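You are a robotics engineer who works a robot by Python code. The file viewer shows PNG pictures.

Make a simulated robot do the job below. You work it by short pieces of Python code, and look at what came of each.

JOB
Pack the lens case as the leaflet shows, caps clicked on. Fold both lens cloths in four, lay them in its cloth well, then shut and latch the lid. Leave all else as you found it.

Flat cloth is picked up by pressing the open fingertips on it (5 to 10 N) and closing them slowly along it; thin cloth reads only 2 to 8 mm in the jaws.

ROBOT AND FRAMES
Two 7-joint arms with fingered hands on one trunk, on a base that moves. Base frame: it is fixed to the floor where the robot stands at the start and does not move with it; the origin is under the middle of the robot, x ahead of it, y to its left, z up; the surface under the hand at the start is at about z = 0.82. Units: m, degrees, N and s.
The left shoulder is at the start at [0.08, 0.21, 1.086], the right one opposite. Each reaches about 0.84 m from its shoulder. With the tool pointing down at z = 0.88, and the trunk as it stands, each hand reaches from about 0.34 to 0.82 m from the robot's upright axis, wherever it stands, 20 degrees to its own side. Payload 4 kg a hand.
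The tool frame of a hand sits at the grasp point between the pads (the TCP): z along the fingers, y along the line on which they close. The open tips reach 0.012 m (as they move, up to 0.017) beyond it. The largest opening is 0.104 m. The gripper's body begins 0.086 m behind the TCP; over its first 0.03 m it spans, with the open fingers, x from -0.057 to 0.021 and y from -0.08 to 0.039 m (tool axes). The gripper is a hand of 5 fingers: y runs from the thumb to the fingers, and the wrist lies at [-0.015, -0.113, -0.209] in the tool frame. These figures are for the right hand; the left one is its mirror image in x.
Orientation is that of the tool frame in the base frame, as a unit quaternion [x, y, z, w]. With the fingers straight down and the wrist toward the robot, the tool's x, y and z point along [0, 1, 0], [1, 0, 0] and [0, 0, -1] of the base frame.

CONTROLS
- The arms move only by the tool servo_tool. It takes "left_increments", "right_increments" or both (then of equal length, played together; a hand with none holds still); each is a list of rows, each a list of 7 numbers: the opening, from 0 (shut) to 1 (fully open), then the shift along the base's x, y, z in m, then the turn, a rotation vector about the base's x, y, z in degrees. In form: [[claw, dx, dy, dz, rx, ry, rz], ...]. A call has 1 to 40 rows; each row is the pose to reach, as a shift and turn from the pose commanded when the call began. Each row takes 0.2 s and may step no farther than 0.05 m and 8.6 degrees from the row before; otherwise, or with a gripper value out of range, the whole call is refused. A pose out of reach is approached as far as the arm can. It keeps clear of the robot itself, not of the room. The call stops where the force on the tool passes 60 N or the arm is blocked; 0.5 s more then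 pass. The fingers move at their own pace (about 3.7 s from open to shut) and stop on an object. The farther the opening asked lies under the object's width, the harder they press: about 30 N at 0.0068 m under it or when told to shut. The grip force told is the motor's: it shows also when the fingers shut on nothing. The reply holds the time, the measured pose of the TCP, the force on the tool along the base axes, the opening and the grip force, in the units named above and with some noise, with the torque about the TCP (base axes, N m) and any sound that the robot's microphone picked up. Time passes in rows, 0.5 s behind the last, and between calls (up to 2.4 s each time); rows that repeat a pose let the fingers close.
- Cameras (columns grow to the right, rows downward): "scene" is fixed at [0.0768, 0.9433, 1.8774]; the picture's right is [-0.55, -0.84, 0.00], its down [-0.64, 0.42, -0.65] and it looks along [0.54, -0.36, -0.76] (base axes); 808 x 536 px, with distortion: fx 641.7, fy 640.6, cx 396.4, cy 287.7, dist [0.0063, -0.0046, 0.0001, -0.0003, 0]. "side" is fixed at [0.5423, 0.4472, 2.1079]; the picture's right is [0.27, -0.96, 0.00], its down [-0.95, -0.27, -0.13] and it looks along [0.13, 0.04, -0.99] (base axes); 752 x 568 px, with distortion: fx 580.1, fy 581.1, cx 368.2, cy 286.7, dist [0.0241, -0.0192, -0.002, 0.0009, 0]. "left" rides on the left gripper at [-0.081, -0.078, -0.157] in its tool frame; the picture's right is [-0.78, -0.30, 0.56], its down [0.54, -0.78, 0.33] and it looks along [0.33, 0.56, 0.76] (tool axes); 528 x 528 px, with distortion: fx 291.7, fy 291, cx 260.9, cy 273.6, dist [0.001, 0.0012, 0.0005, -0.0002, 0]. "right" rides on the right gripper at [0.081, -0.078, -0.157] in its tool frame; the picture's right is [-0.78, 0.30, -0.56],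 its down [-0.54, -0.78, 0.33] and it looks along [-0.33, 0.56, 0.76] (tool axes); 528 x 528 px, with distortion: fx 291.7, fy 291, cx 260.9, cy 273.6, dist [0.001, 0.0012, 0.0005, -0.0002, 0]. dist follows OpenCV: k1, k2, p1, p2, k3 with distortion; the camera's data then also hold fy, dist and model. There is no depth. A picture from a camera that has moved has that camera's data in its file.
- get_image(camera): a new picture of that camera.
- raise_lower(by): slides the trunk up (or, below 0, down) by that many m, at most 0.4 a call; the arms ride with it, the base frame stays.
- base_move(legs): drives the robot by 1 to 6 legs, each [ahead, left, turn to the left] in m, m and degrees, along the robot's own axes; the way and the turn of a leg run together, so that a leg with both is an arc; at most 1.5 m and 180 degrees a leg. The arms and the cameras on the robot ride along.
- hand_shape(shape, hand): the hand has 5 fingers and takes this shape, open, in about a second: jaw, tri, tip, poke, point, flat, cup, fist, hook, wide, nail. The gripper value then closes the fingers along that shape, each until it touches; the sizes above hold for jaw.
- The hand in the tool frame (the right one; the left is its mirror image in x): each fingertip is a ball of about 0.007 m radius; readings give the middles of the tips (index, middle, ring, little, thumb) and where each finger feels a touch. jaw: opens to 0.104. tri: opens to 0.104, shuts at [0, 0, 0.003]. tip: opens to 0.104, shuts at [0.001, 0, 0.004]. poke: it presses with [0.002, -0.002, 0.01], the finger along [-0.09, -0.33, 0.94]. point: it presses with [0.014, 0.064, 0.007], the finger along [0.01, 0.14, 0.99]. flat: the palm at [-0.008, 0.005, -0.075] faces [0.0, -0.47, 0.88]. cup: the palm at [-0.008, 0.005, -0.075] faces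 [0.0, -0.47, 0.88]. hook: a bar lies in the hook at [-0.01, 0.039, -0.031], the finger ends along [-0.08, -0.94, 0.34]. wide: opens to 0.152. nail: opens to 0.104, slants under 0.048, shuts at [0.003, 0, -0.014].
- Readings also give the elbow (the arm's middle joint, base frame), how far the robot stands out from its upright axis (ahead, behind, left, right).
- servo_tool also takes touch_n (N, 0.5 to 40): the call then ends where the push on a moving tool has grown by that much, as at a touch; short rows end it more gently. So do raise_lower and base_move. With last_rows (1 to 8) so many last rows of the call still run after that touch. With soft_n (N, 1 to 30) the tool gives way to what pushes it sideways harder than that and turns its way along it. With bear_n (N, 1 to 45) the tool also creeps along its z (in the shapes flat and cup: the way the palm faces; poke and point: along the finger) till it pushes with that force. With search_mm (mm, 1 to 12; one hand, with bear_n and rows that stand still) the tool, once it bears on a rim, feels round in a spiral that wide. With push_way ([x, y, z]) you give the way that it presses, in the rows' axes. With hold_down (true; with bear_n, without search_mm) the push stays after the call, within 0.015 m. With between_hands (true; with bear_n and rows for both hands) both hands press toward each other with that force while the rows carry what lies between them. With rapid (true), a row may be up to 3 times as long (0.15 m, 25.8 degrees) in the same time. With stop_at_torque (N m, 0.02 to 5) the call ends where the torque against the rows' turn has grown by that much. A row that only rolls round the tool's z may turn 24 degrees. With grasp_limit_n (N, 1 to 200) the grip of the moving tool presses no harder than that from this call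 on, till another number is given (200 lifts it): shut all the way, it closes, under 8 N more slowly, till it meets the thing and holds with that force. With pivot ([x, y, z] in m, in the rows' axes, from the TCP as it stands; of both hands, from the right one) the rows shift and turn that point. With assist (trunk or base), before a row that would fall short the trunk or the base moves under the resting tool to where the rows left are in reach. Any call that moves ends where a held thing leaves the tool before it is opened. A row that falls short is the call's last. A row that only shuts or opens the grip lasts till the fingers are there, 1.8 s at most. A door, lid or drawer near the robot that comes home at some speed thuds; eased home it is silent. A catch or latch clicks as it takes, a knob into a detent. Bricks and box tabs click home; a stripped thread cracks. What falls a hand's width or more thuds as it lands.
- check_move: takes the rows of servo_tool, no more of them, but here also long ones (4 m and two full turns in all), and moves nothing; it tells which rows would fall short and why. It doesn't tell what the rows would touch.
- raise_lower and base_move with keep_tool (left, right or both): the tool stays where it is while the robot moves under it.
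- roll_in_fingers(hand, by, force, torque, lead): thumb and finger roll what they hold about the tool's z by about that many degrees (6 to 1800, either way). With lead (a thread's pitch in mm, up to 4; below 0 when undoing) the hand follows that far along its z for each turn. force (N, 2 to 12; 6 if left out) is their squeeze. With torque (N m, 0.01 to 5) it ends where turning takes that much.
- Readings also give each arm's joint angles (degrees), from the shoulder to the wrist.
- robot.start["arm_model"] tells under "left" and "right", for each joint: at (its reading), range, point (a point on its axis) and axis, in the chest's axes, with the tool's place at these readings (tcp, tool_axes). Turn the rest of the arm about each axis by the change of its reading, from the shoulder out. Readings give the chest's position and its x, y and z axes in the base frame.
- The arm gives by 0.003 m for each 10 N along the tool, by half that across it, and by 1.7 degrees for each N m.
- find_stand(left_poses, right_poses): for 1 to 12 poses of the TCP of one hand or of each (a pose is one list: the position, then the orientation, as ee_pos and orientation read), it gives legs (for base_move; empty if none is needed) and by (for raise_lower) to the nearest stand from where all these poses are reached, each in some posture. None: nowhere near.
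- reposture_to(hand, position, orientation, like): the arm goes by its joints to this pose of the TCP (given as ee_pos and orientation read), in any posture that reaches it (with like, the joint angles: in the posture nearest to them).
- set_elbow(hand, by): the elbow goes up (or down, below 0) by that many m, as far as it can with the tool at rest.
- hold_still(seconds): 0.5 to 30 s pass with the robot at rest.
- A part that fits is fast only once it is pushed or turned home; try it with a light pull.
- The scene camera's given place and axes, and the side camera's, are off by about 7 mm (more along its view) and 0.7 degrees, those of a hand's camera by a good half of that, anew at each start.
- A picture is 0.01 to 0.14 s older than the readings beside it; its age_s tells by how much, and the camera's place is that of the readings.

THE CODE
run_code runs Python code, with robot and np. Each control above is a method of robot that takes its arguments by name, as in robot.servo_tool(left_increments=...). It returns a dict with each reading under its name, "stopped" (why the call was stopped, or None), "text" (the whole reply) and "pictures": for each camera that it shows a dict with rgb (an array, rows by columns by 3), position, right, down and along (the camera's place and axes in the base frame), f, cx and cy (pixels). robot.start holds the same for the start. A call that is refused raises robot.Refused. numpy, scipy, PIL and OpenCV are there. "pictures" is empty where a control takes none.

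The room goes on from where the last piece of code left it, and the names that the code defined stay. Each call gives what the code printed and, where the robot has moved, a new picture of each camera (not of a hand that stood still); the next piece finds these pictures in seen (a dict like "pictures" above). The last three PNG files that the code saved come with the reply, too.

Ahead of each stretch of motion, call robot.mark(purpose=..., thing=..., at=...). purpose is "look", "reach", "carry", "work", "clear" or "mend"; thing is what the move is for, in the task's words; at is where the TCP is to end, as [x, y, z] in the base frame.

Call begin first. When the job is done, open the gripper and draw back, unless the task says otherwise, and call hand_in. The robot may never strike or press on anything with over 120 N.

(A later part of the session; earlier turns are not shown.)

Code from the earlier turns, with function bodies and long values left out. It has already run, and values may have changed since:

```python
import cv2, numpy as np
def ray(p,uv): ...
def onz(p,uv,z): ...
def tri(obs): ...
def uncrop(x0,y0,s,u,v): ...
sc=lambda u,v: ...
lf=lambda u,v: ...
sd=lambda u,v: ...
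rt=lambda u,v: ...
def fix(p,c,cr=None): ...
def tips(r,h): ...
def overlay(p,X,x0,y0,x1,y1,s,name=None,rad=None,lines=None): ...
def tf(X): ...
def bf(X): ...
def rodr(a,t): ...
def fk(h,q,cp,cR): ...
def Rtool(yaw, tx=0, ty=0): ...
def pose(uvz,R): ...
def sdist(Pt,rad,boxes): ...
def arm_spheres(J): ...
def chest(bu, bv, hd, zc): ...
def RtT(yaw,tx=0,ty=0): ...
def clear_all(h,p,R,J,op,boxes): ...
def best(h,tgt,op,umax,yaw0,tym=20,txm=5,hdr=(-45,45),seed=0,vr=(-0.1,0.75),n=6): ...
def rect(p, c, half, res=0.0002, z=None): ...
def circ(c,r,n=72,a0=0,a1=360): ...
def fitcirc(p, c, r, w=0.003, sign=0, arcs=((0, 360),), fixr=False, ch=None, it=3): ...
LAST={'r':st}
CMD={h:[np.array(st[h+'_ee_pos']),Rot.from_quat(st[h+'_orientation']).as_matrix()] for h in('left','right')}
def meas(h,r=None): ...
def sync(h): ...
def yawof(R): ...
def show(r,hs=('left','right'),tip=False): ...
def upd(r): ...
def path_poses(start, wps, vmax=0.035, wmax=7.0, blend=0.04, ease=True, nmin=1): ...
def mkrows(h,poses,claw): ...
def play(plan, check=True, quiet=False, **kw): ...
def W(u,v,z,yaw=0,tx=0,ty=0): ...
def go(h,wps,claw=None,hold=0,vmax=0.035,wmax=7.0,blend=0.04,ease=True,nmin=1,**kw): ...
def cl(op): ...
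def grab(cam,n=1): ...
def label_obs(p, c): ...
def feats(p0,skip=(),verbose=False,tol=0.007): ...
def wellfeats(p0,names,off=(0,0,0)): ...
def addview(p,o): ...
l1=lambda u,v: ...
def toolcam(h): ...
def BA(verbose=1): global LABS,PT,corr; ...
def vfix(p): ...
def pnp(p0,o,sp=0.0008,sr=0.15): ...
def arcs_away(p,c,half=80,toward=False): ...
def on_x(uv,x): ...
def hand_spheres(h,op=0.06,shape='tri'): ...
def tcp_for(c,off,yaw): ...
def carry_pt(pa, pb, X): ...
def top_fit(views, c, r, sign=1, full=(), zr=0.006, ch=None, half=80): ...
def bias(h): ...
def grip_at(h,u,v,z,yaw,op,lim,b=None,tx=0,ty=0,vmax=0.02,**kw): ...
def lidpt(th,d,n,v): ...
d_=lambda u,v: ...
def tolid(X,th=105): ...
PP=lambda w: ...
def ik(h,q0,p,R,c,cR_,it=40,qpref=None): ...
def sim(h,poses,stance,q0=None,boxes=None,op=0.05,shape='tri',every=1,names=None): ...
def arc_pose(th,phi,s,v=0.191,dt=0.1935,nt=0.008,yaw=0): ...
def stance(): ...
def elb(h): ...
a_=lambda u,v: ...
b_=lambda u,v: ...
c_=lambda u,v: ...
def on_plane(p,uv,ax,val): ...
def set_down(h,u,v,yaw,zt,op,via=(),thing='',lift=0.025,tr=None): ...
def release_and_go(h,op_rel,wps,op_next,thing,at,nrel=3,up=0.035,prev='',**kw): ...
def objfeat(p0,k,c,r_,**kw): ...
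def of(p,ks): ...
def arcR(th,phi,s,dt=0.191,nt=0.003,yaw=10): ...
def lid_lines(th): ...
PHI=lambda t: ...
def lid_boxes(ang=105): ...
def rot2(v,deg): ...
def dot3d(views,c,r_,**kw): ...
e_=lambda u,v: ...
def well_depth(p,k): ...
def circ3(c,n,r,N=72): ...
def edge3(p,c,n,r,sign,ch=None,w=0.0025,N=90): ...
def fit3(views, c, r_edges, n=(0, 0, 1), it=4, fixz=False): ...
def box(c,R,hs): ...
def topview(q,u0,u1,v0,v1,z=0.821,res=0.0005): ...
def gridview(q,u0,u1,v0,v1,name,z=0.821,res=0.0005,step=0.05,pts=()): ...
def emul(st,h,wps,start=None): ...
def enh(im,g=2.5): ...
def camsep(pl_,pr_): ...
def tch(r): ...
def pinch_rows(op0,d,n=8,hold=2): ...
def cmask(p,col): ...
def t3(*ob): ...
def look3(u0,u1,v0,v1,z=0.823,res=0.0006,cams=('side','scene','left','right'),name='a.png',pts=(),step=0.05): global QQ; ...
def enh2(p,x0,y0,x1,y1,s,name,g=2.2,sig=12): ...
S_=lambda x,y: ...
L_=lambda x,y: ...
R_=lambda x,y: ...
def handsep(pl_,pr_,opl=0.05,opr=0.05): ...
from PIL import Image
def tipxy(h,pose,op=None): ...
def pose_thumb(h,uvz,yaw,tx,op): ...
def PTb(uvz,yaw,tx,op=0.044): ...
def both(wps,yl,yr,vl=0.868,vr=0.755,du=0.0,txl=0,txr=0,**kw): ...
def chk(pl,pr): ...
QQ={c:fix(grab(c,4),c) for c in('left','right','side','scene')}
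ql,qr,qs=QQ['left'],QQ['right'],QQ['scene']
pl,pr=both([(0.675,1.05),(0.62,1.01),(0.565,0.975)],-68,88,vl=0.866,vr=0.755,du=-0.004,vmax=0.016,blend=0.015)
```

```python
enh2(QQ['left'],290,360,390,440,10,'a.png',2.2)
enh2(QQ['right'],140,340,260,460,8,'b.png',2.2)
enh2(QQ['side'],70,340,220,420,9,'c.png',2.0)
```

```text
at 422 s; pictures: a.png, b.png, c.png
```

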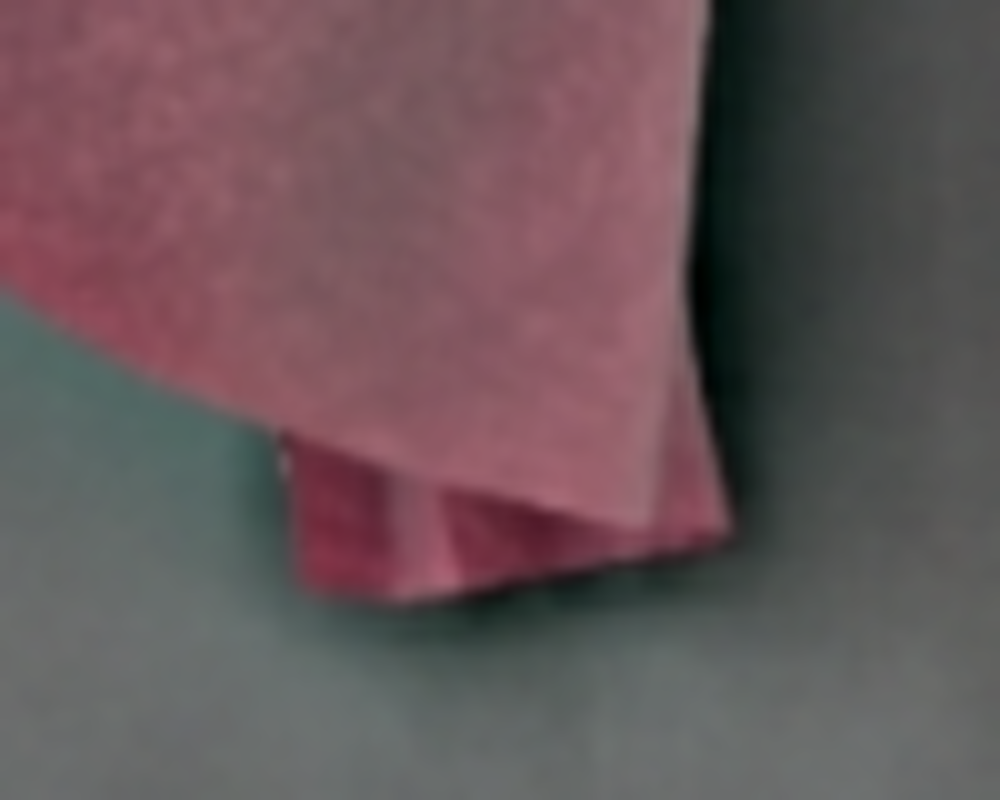

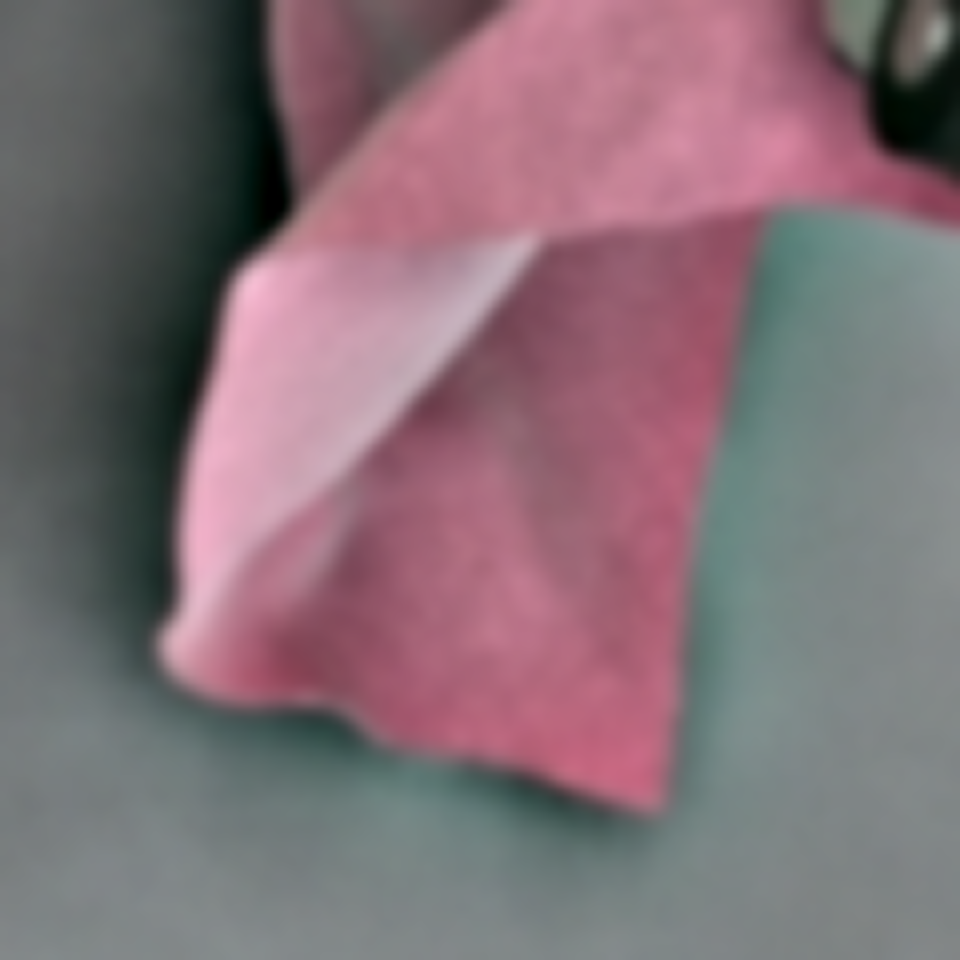

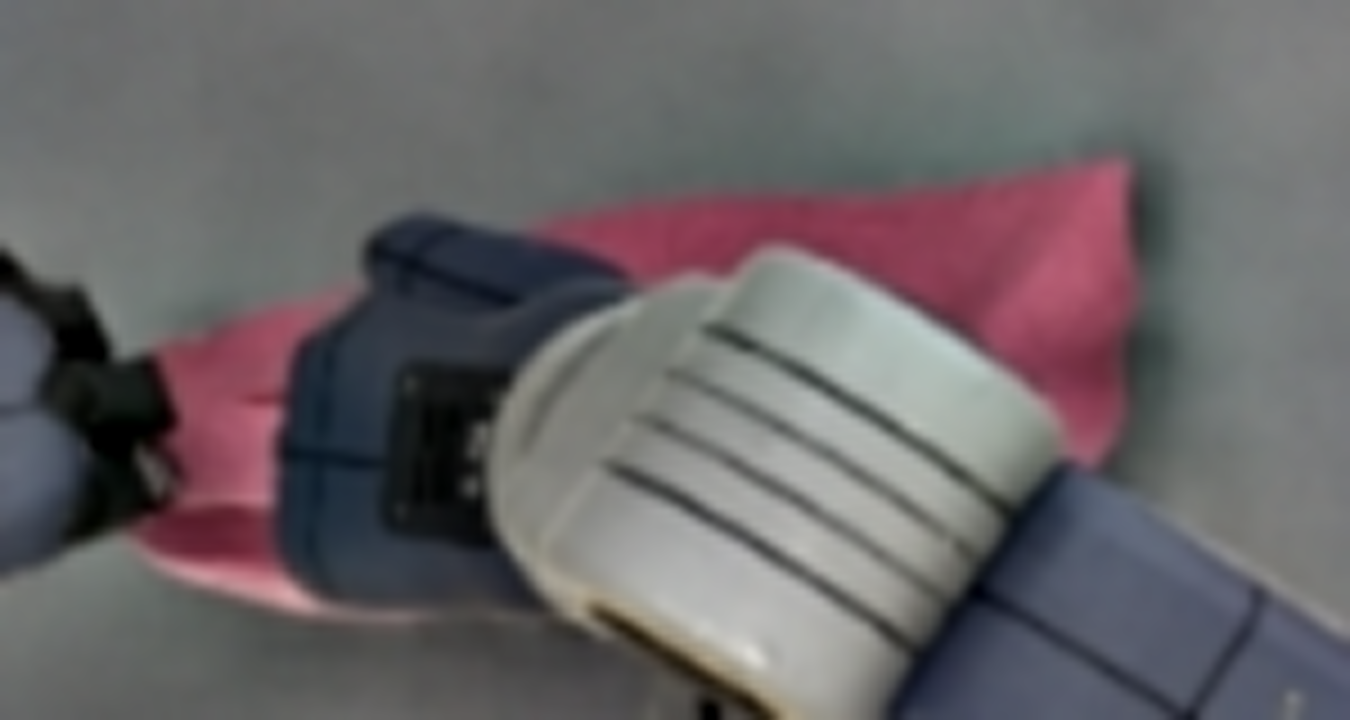

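```python
def frame(C,ang):
    n=np.array([np.cos(np.radians(ang)),np.sin(np.radians(ang))]); e=np.array([-n[1],n[0]]); return np.array(C),n,e
C_,n_,e_=frame((0.612,0.8115),11.6)
def both2(wps,yl,yr,span=0.111,b=0.0,dal=-0.004,**kw):
    wl=[W(*(C_+(a+dal)*n_+(b+span/2)*e_),z,yl) for a,z in wps]; wr=[W(*(C_+a*n_+(b-span/2)*e_),z,yr) for a,z in wps]
    pl=path_poses(CMD['left'],wl,**kw); pr=path_poses(CMD['right'],wr,**kw)
    n=max(len(pl),len(pr))
    if len(pl)<n: pl=path_poses(CMD['left'],wl,nmin=n,**kw)
    if len(pr)<n: pr=path_poses(CMD['right'],wr,nmin=n,**kw)
    return pl,pr
pl,pr=both2([(-0.115,0.925),(-0.06,0.903),(-0.028,0.873),(-0.014,0.845)],-52,97,vmax=0.016,blend=0.01); chk(pl,pr)
pl,pr=both2([(-0.118,0.925)],-52,97,vmax=0.016,wmax=4); chk(pl,pr)
robot.mark(purpose='work',thing='pink lens cloth',at=[float(x) for x in pr[-1][0]])
r=play({'right':(pr,0),'left':(pl,0)})
look3(0.40,0.72,0.62,1.0,z=0.822,res=0.0005,cams=('left','right','side'),name='a.png',step=0.05)
Image.fromarray(np.hstack([QQ['left']['rgb'],QQ['right']['rgb']])).resize((1900,950),Image.LANCZOS).save('b.png')
```

```text
16 sep 0.022 cam 0.230 every row is in reach
8 sep 0.021 cam 0.230 every row is in reach
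t 427.0 stopped: None
  right uvz [0.5068 0.7329 0.9209] cmd [0.5076 0.7334 0.925 ] yaw 97.1 z [-0.004  0.002 -1.   ] F [ 1.6  0.1 -1.6] T [0.18, 0.29, 0.29] open 0.0095 grip 11.7 q [21.9, 50.2, -66.5, 93.8, 72.7, -81.8, -39.2]
  left uvz [0.482  0.8423 0.9198] cmd [0.4813 0.8413 0.925 ] yaw -52.2 z [ 0.003  0.007 -1.   ] F [-1.3  0.3  0. ] T [0.07, -0.14, 0.34] open 0.0 grip 13.0 q [74.7, 67.2, -100.3, 123.5, 66.4, -57.6, -2.3]
  | left joints allow a turn about the tool's z of: [200.0, -80.0]
  | right joints allow a turn about the tool's z of: [110.0, -150.0]
at 428 s; pictures: scene, right, left, side, b.png
```

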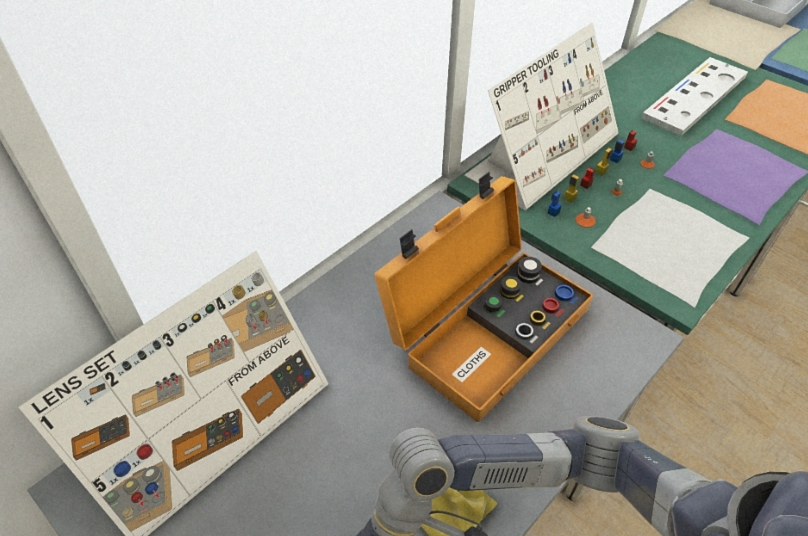

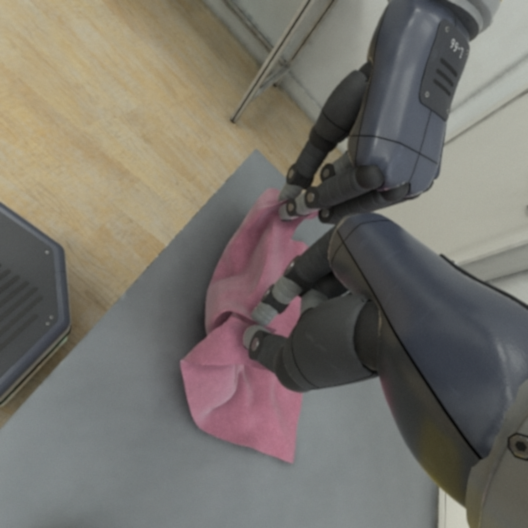

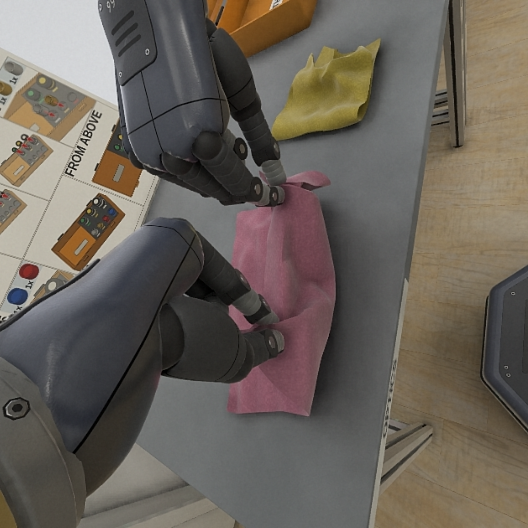

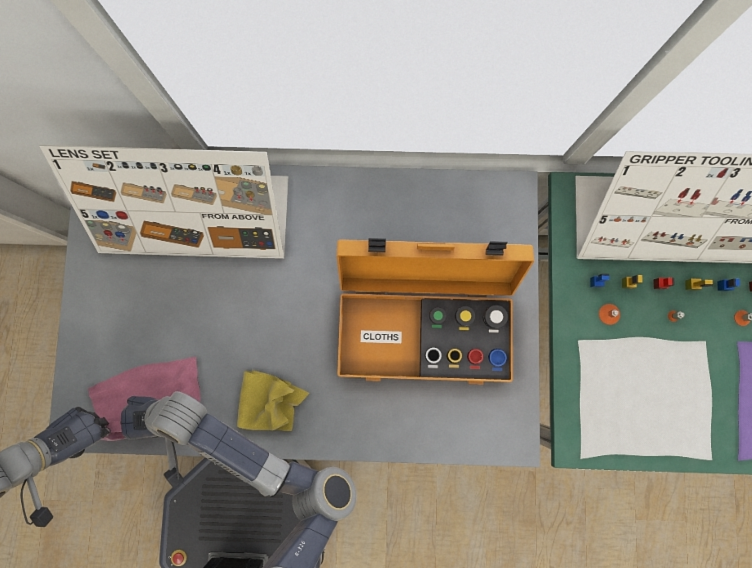

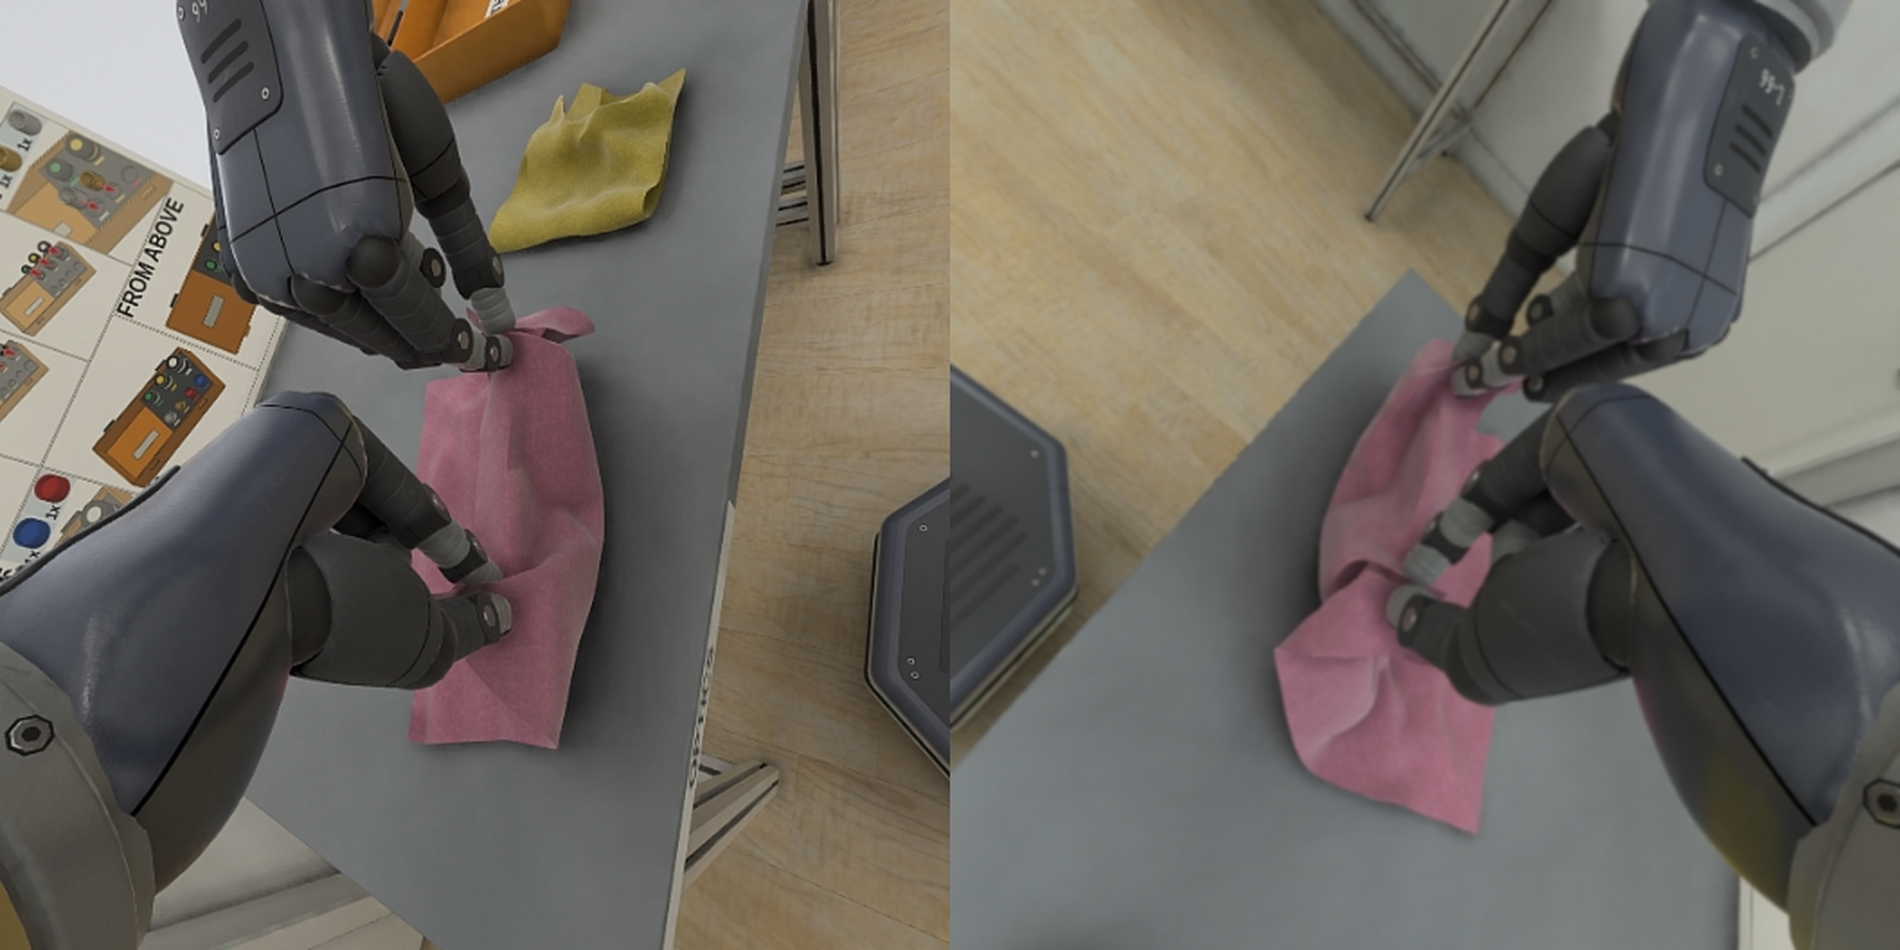

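View /tmp/a.png

```text
The path /tmp/a.png does not exist. Please provide a valid path.
```

```python
import os; print(os.getcwd())
ims=[gridview(QQ[c],0.42,0.68,0.64,0.98,None,z=0.822,res=0.00055,step=0.05) for c in('left','right','side')]
Image.fromarray(np.concatenate(ims,1)).save('c.png')
```

```text
/workdir/runs/start0
at 428 s; pictures: c.png
```

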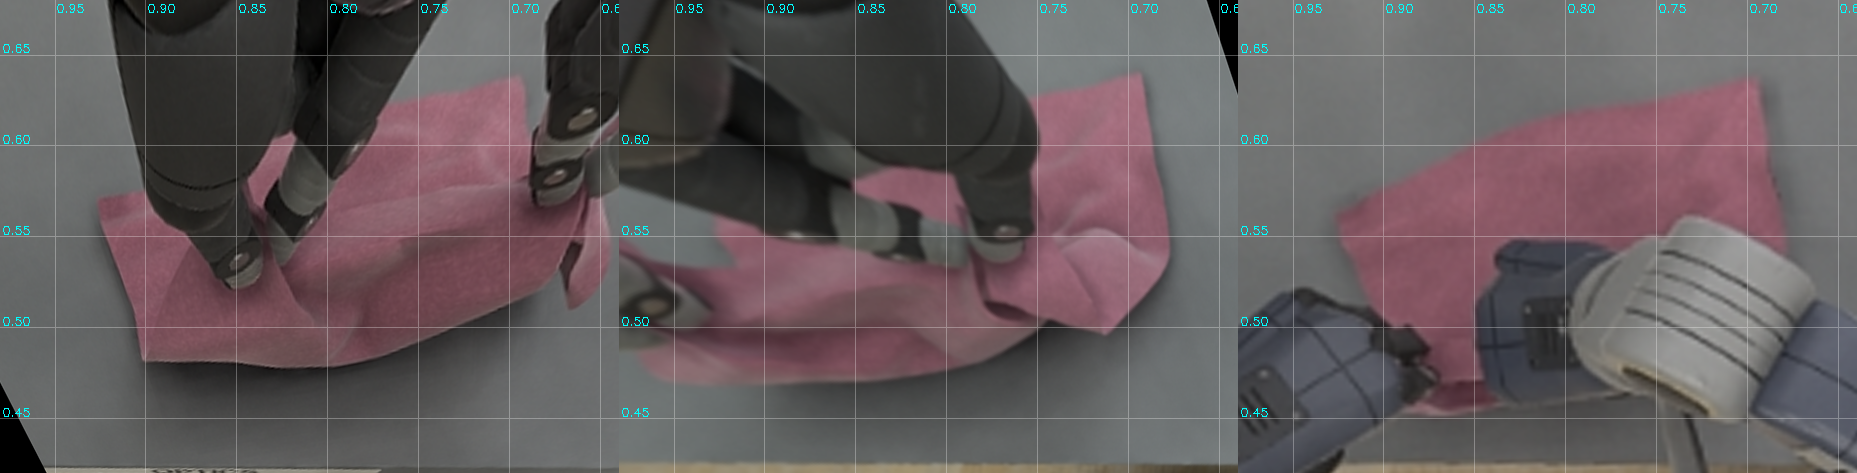

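```python
C_,n_,e_=frame((0.607,0.812),16)
pl,pr=both2([(-0.085,0.918),(-0.055,0.900),(-0.028,0.874)],-45,101,vmax=0.014,wmax=3,blend=0.012); chk(pl,pr)
robot.mark(purpose='work',thing='pink lens cloth',at=[float(x) for x in pr[-1][0]])
r=play({'right':(pr,0),'left':(pl,0)})
QQ={c:fix(grab(c,4),c) for c in('left','right','side')}
ims=[gridview(QQ[c],0.42,0.68,0.64,0.98,None,z=0.822,res=0.00055,step=0.05) for c in('left','right','side')]
Image.fromarray(np.concatenate(ims,1)).save('c.png')
Image.fromarray(np.hstack([QQ['left']['rgb'],QQ['right']['rgb']])).resize((1900,950),Image.LANCZOS).save('b.png')
```

```text
10 sep 0.023 cam 0.224 every row is in reach
t 433.0 stopped: None
  right uvz [0.5945 0.7504 0.8703] cmd [0.5954 0.7509 0.874 ] yaw 101.4 z [-0.006  0.    -1.   ] F [-0.9 -0.5 -0.9] T [0.04, -0.11, -0.03] open 0.0095 grip 11.2 q [9.9, 55.9, -62.4, 64.3, 79.4, -76.4, -60.4]
  left uvz [0.5609 0.8579 0.8686] cmd [0.5609 0.8565 0.874 ] yaw -45.2 z [-0.     0.008 -1.   ] F [ 0.  -0.6  0.1] T [0.12, -0.13, -0.09] open 0.0 grip 13.6 q [66.7, 62.7, -100.2, 105.7, 63.0, -51.7, -4.0]
  | left joints allow a turn about the tool's z of: [170.0, -90.0]
  | right joints allow a turn about the tool's z of: [160.0, -70.0]
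at 434 s; pictures: scene, right, left, side, c.png, b.png
```

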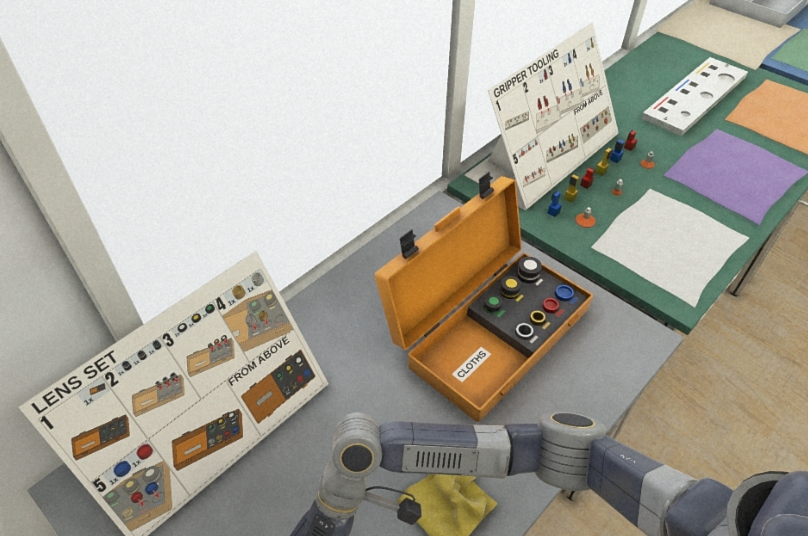

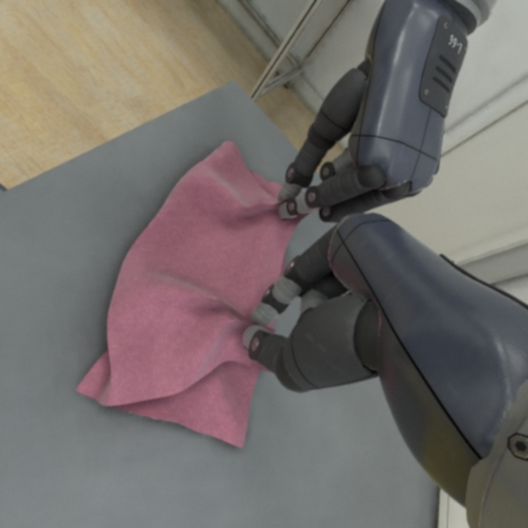

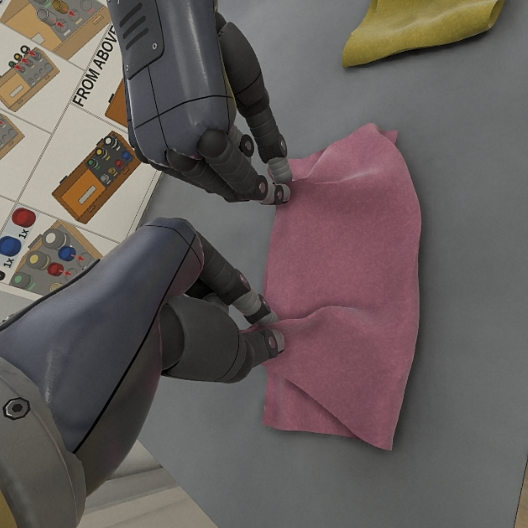

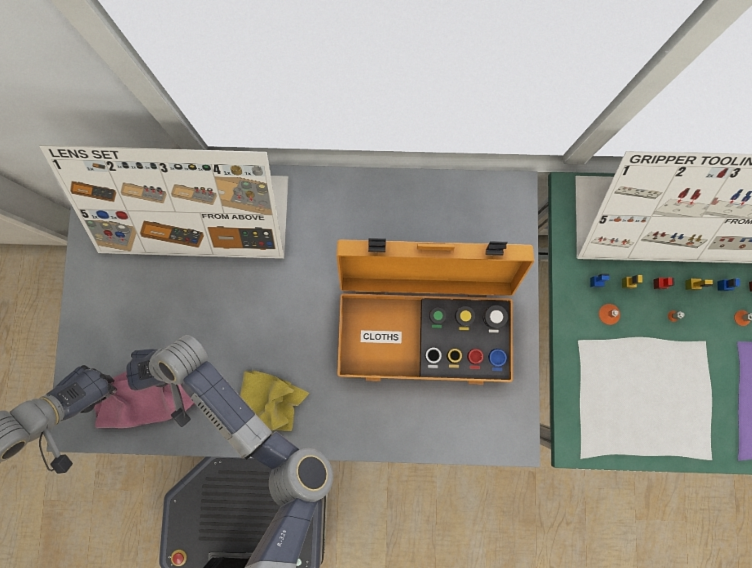

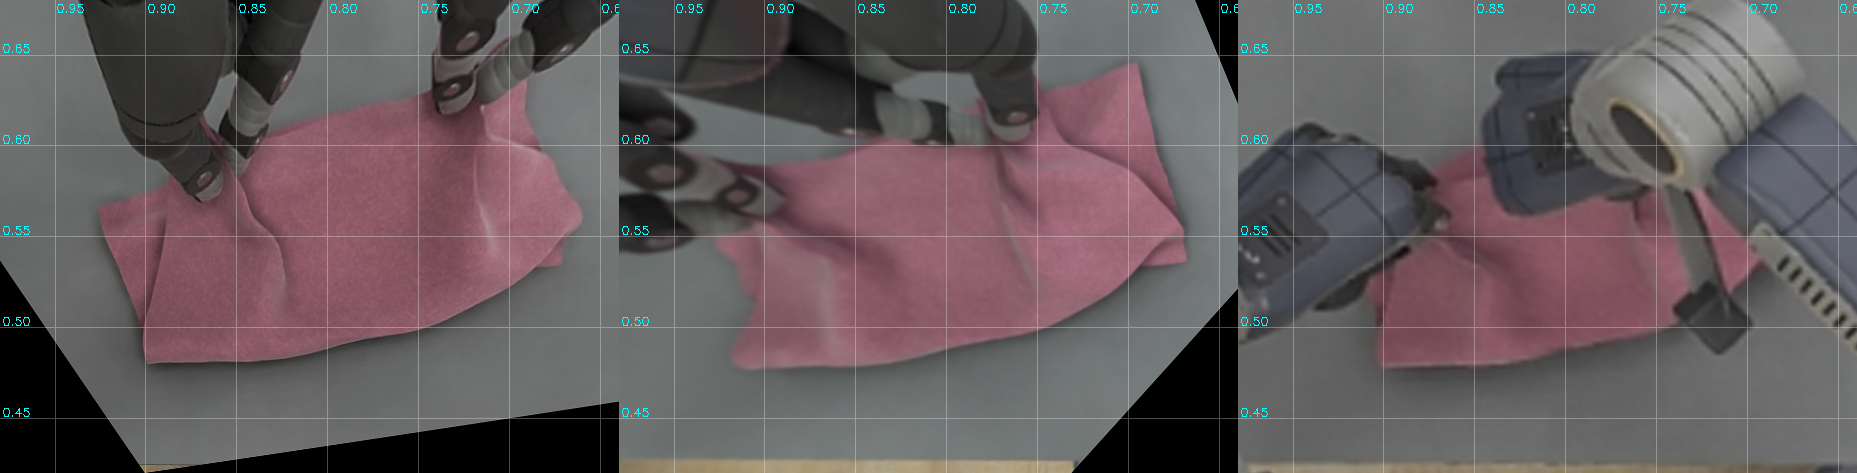

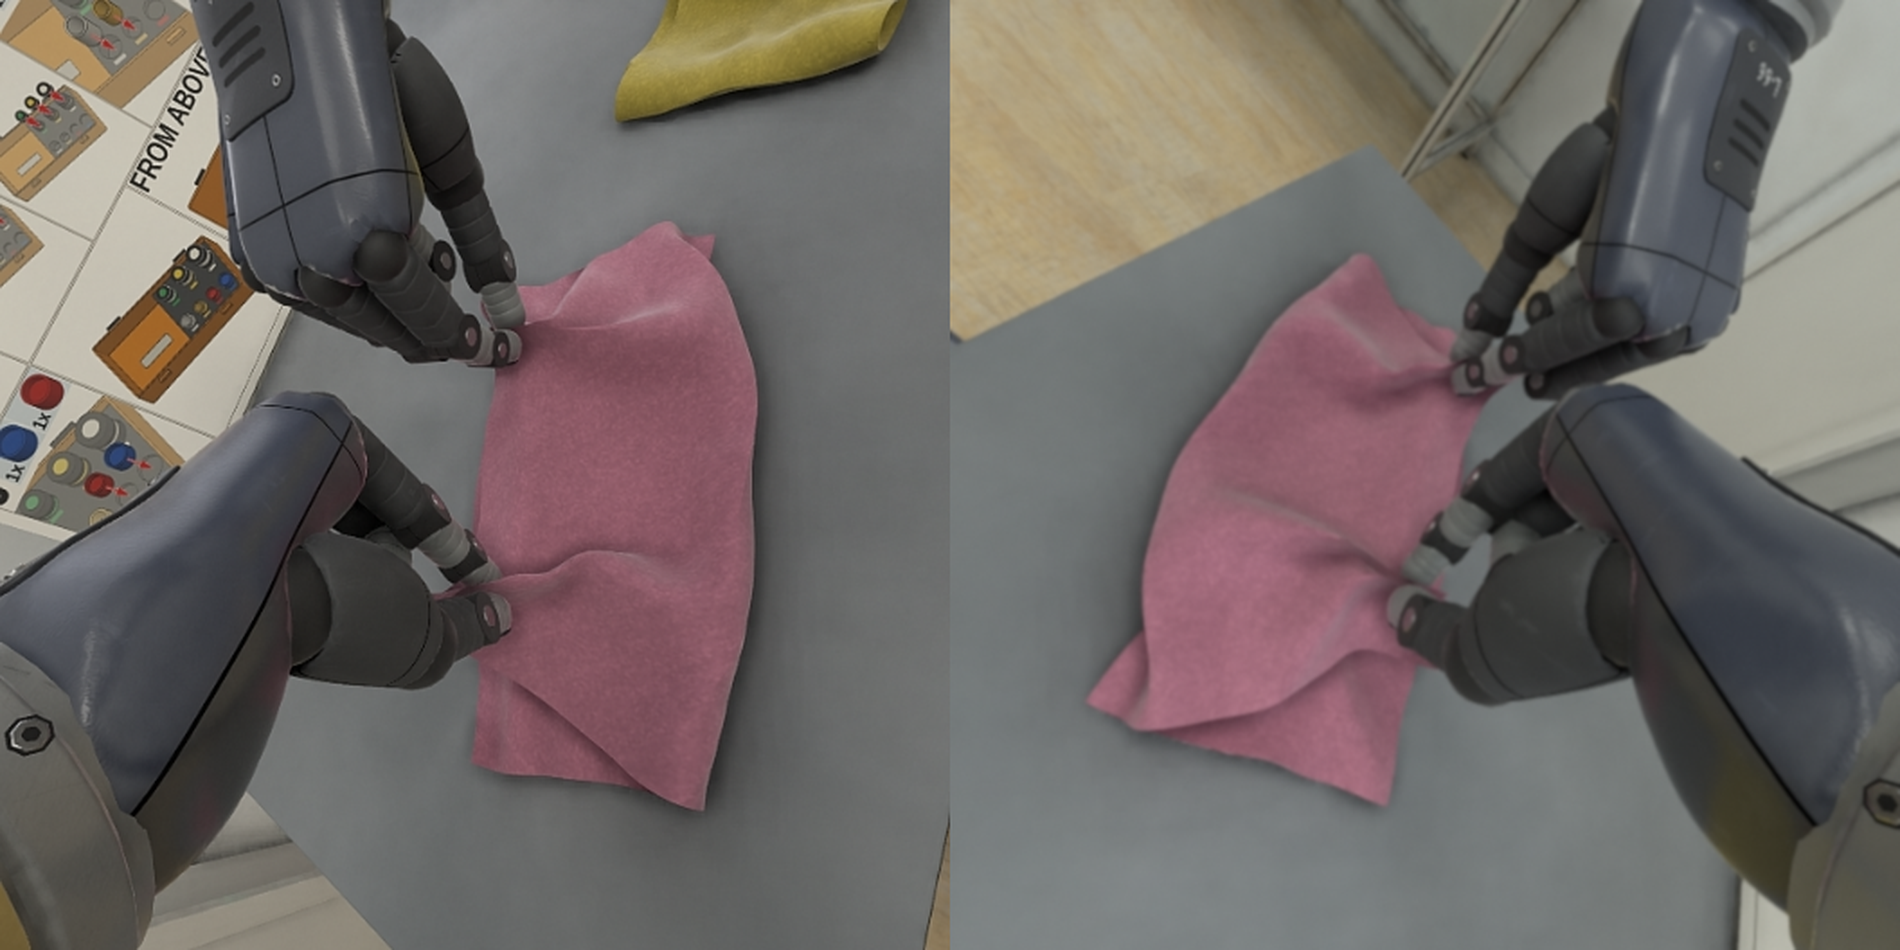

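```python
pl,pr=both2([(-0.015,0.857),(-0.010,0.8425)],-43,102,vmax=0.011,wmax=3,blend=0.008)
pl=[(p+np.array([0,0,0.0015])*(i+1)/len(pl),R) for i,(p,R) in enumerate(pl)]
chk(pl,pr)
r=play({'right':(pr,0),'left':(pl,0)})
robot.mark(purpose='clear',thing='pink lens cloth',at=[float(x) for x in pr[-1][0]+[0,0,0.06]])
def up(pose,dz,dv=0.0,du=0.0): return (pose[0]+bf([du,dv,dz]),pose[1])
ol=[pl[-1]]*5+[up(pl[-1],z) for z in(0.004,0.012,0.025,0.04)]
orr=[pr[-1]]*5+[up(pr[-1],z) for z in(0.004,0.012,0.025,0.04)]
print(handsep(ol,orr,0.035,0.035))
r=play({'right':(orr,cl(0.035)),'left':(ol,cl(0.035))})
QQ={c:fix(grab(c,4),c) for c in('left','right','side')}
ims=[gridview(QQ[c],0.42,0.68,0.64,0.98,None,z=0.824,res=0.00055,step=0.05) for c in('left','right','side')]
Image.fromarray(np.concatenate(ims,1)).save('c.png')
Image.fromarray(np.hstack([QQ['left']['rgb'],QQ['right']['rgb']])).resize((1900,950),Image.LANCZOS).save('b.png')
```

```text
5 sep 0.024 cam 0.222 every row is in reach
t 437.9 stopped: None
  right uvz [0.612  0.7552 0.838 ] cmd [0.6127 0.7559 0.8425] yaw 102.3 z [-0.002  0.004 -1.   ] F [-1.5 -1.2 -0.2] T [0.24, -0.02, 0.06] open 0.0095 grip 10.9 q [5.8, 55.6, -61.1, 54.5, 80.4, -73.8, -68.0]
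  left uvz [0.5788 0.8632 0.839 ] cmd [0.5782 0.8615 0.844 ] yaw -43.5 z [-0.004  0.005 -1.   ] F [-2.   0.1 -0.9] T [-0.05, -0.43, 0.15] open 0.0 grip 13.1 q [65.1, 59.7, -101.2, 99.4, 61.6, -48.7, -6.0]
  | left joints allow a turn about the tool's z of: [170.0, -110.0]
  | right joints allow a turn about the tool's z of: [200.0, -40.0]
0.0156477330717932
t 441.2 stopped: None
  right uvz [0.612  0.7549 0.8786] cmd [0.6127 0.7559 0.8825] yaw 102.3 z [-0.002  0.004 -1.   ] F [-0.9  0.  -2.2] T [0.21, 0.17, -0.08] open 0.0334 grip 0.1 q [7.2, 58.9, -61.3, 58.7, 81.9, -76.8, -63.5]
  left uvz [0.5787 0.8624 0.8791] cmd [0.5782 0.8615 0.884 ] yaw -43.0 z [-0.003  0.003 -1.   ] F [0.6 0.3 0.8] T [0.06, 0.3, -0.2] open 0.0365 grip 0.2 q [64.4, 64.0, -97.3, 103.3, 64.4, -52.7, -2.5]
  | left joints allow a turn about the tool's z of: [170.0, -160.0]
  | right joints allow a turn about the tool's z of: [210.0, -50.0]
at 441 s; pictures: scene, right, left, side, c.png, b.png
```

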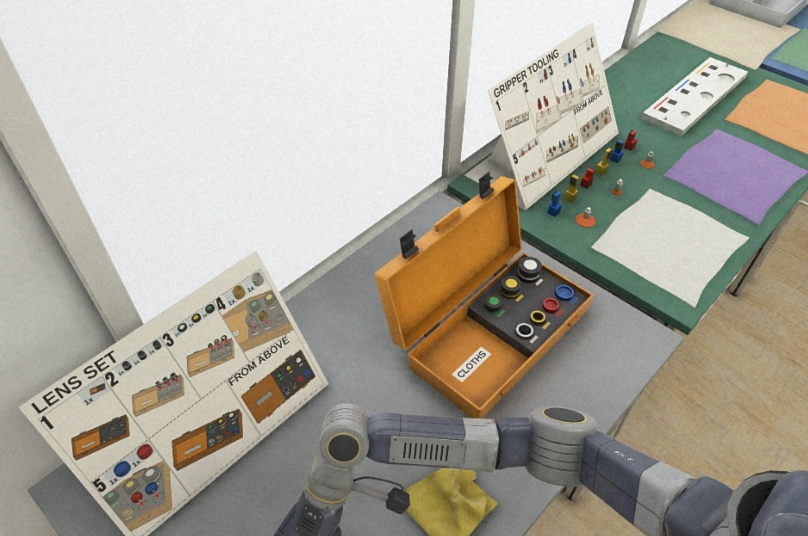

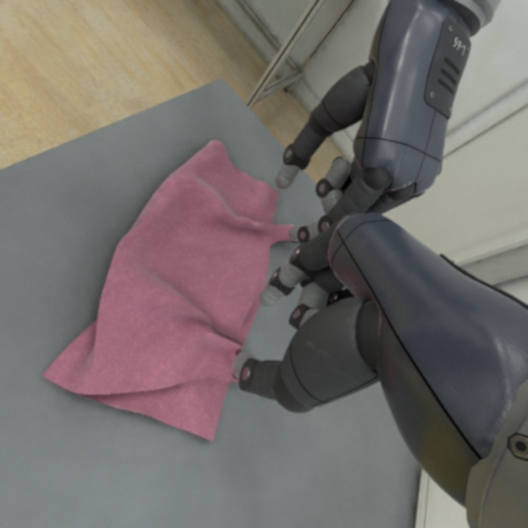

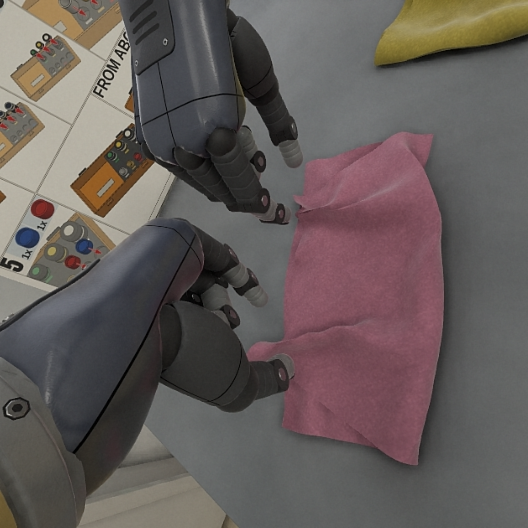

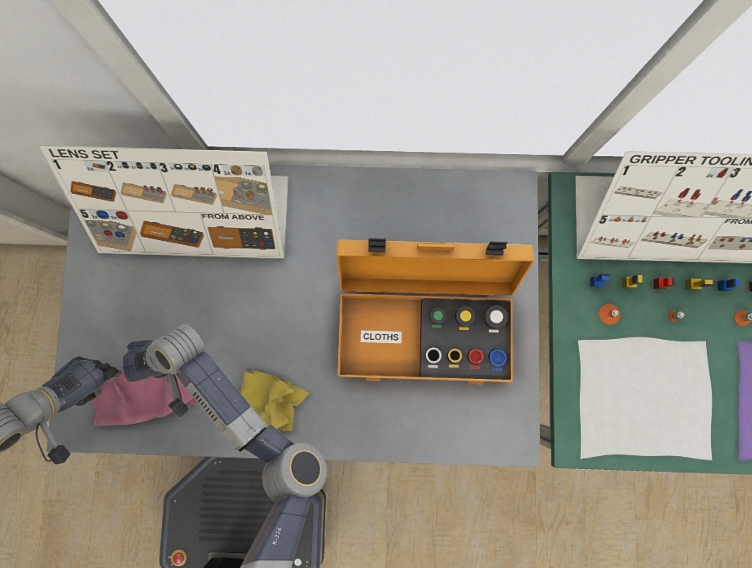

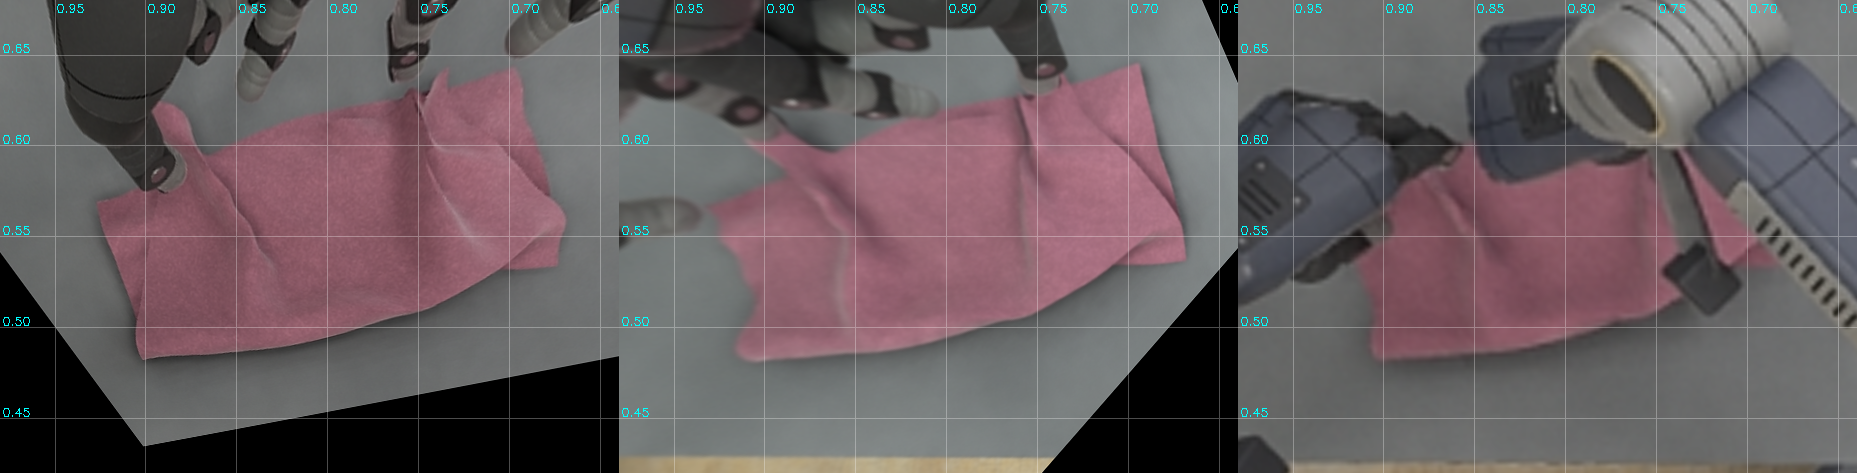

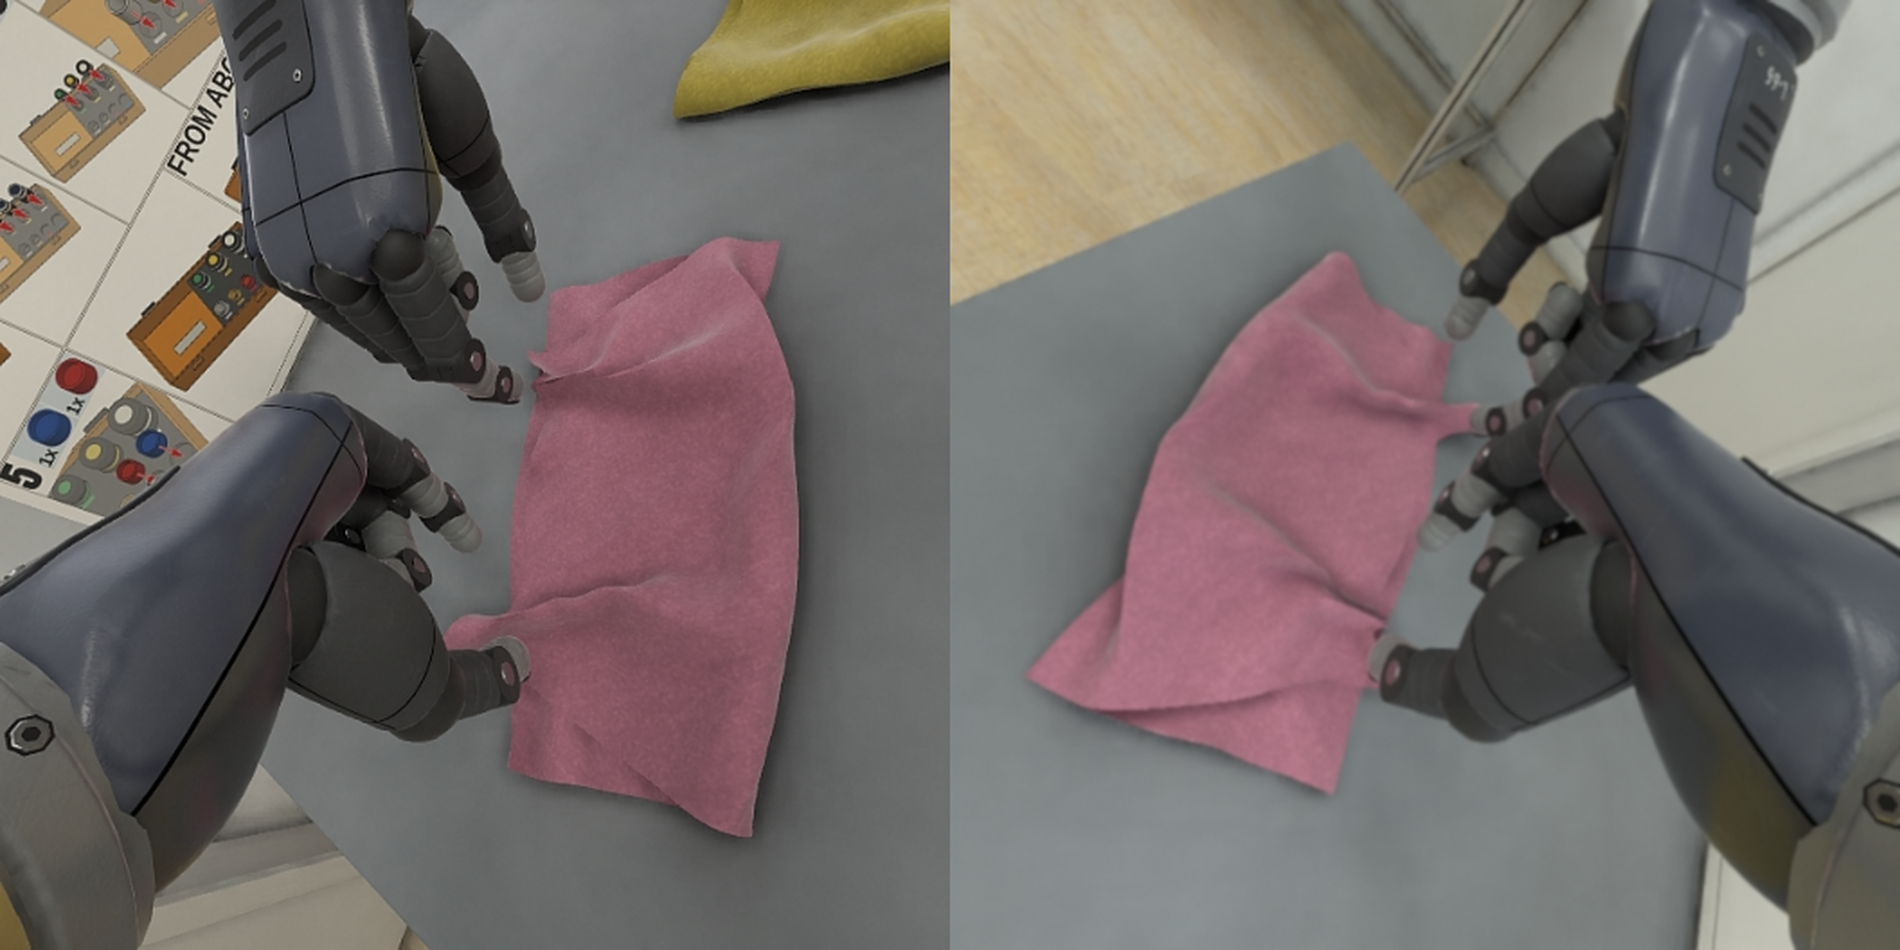

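```python
QQ={c:fix(grab(c,5),c) for c in('left','scene','side')}
ims=[gridview(QQ[c],0.45,0.65,0.41,0.63,None,z=0.83,res=0.00035,step=0.02) for c in('side','scene')]
Image.fromarray(np.concatenate(ims,1)).save('c.png')
for yaw in (80,90,100):
    pr=path_poses(CMD['right'],[W(0.56,0.62,0.90,yaw),W(0.548,0.575,0.87,yaw),W(0.548,0.575,0.835,yaw),W(0.548,0.575,1.03,yaw)])
    print(yaw,robot.check_move(right_increments=mkrows('right',pr,0.5))['text'].split('\n')[0])
pl=path_poses(CMD['left'],[W(0.555,0.798,0.86,-75.5),W(0.555,0.798,0.833,-75.5),W(0.555,0.798,1.03,-75.5)])
print(robot.check_move(left_increments=mkrows('left',pl,0.5))['text'].split('\n')[0])
print(stance(), LAST['r'].get('chest'))
```

```text
80 every row is in reach
90 every row is in reach
100 every row is in reach
every row is in reach
(np.float64(0.11141554228843763), np.float64(0.6985974713213421), -0.09999999999999964, np.float64(1.2138)) None
at 441 s; pictures: scene, side, c.png
```

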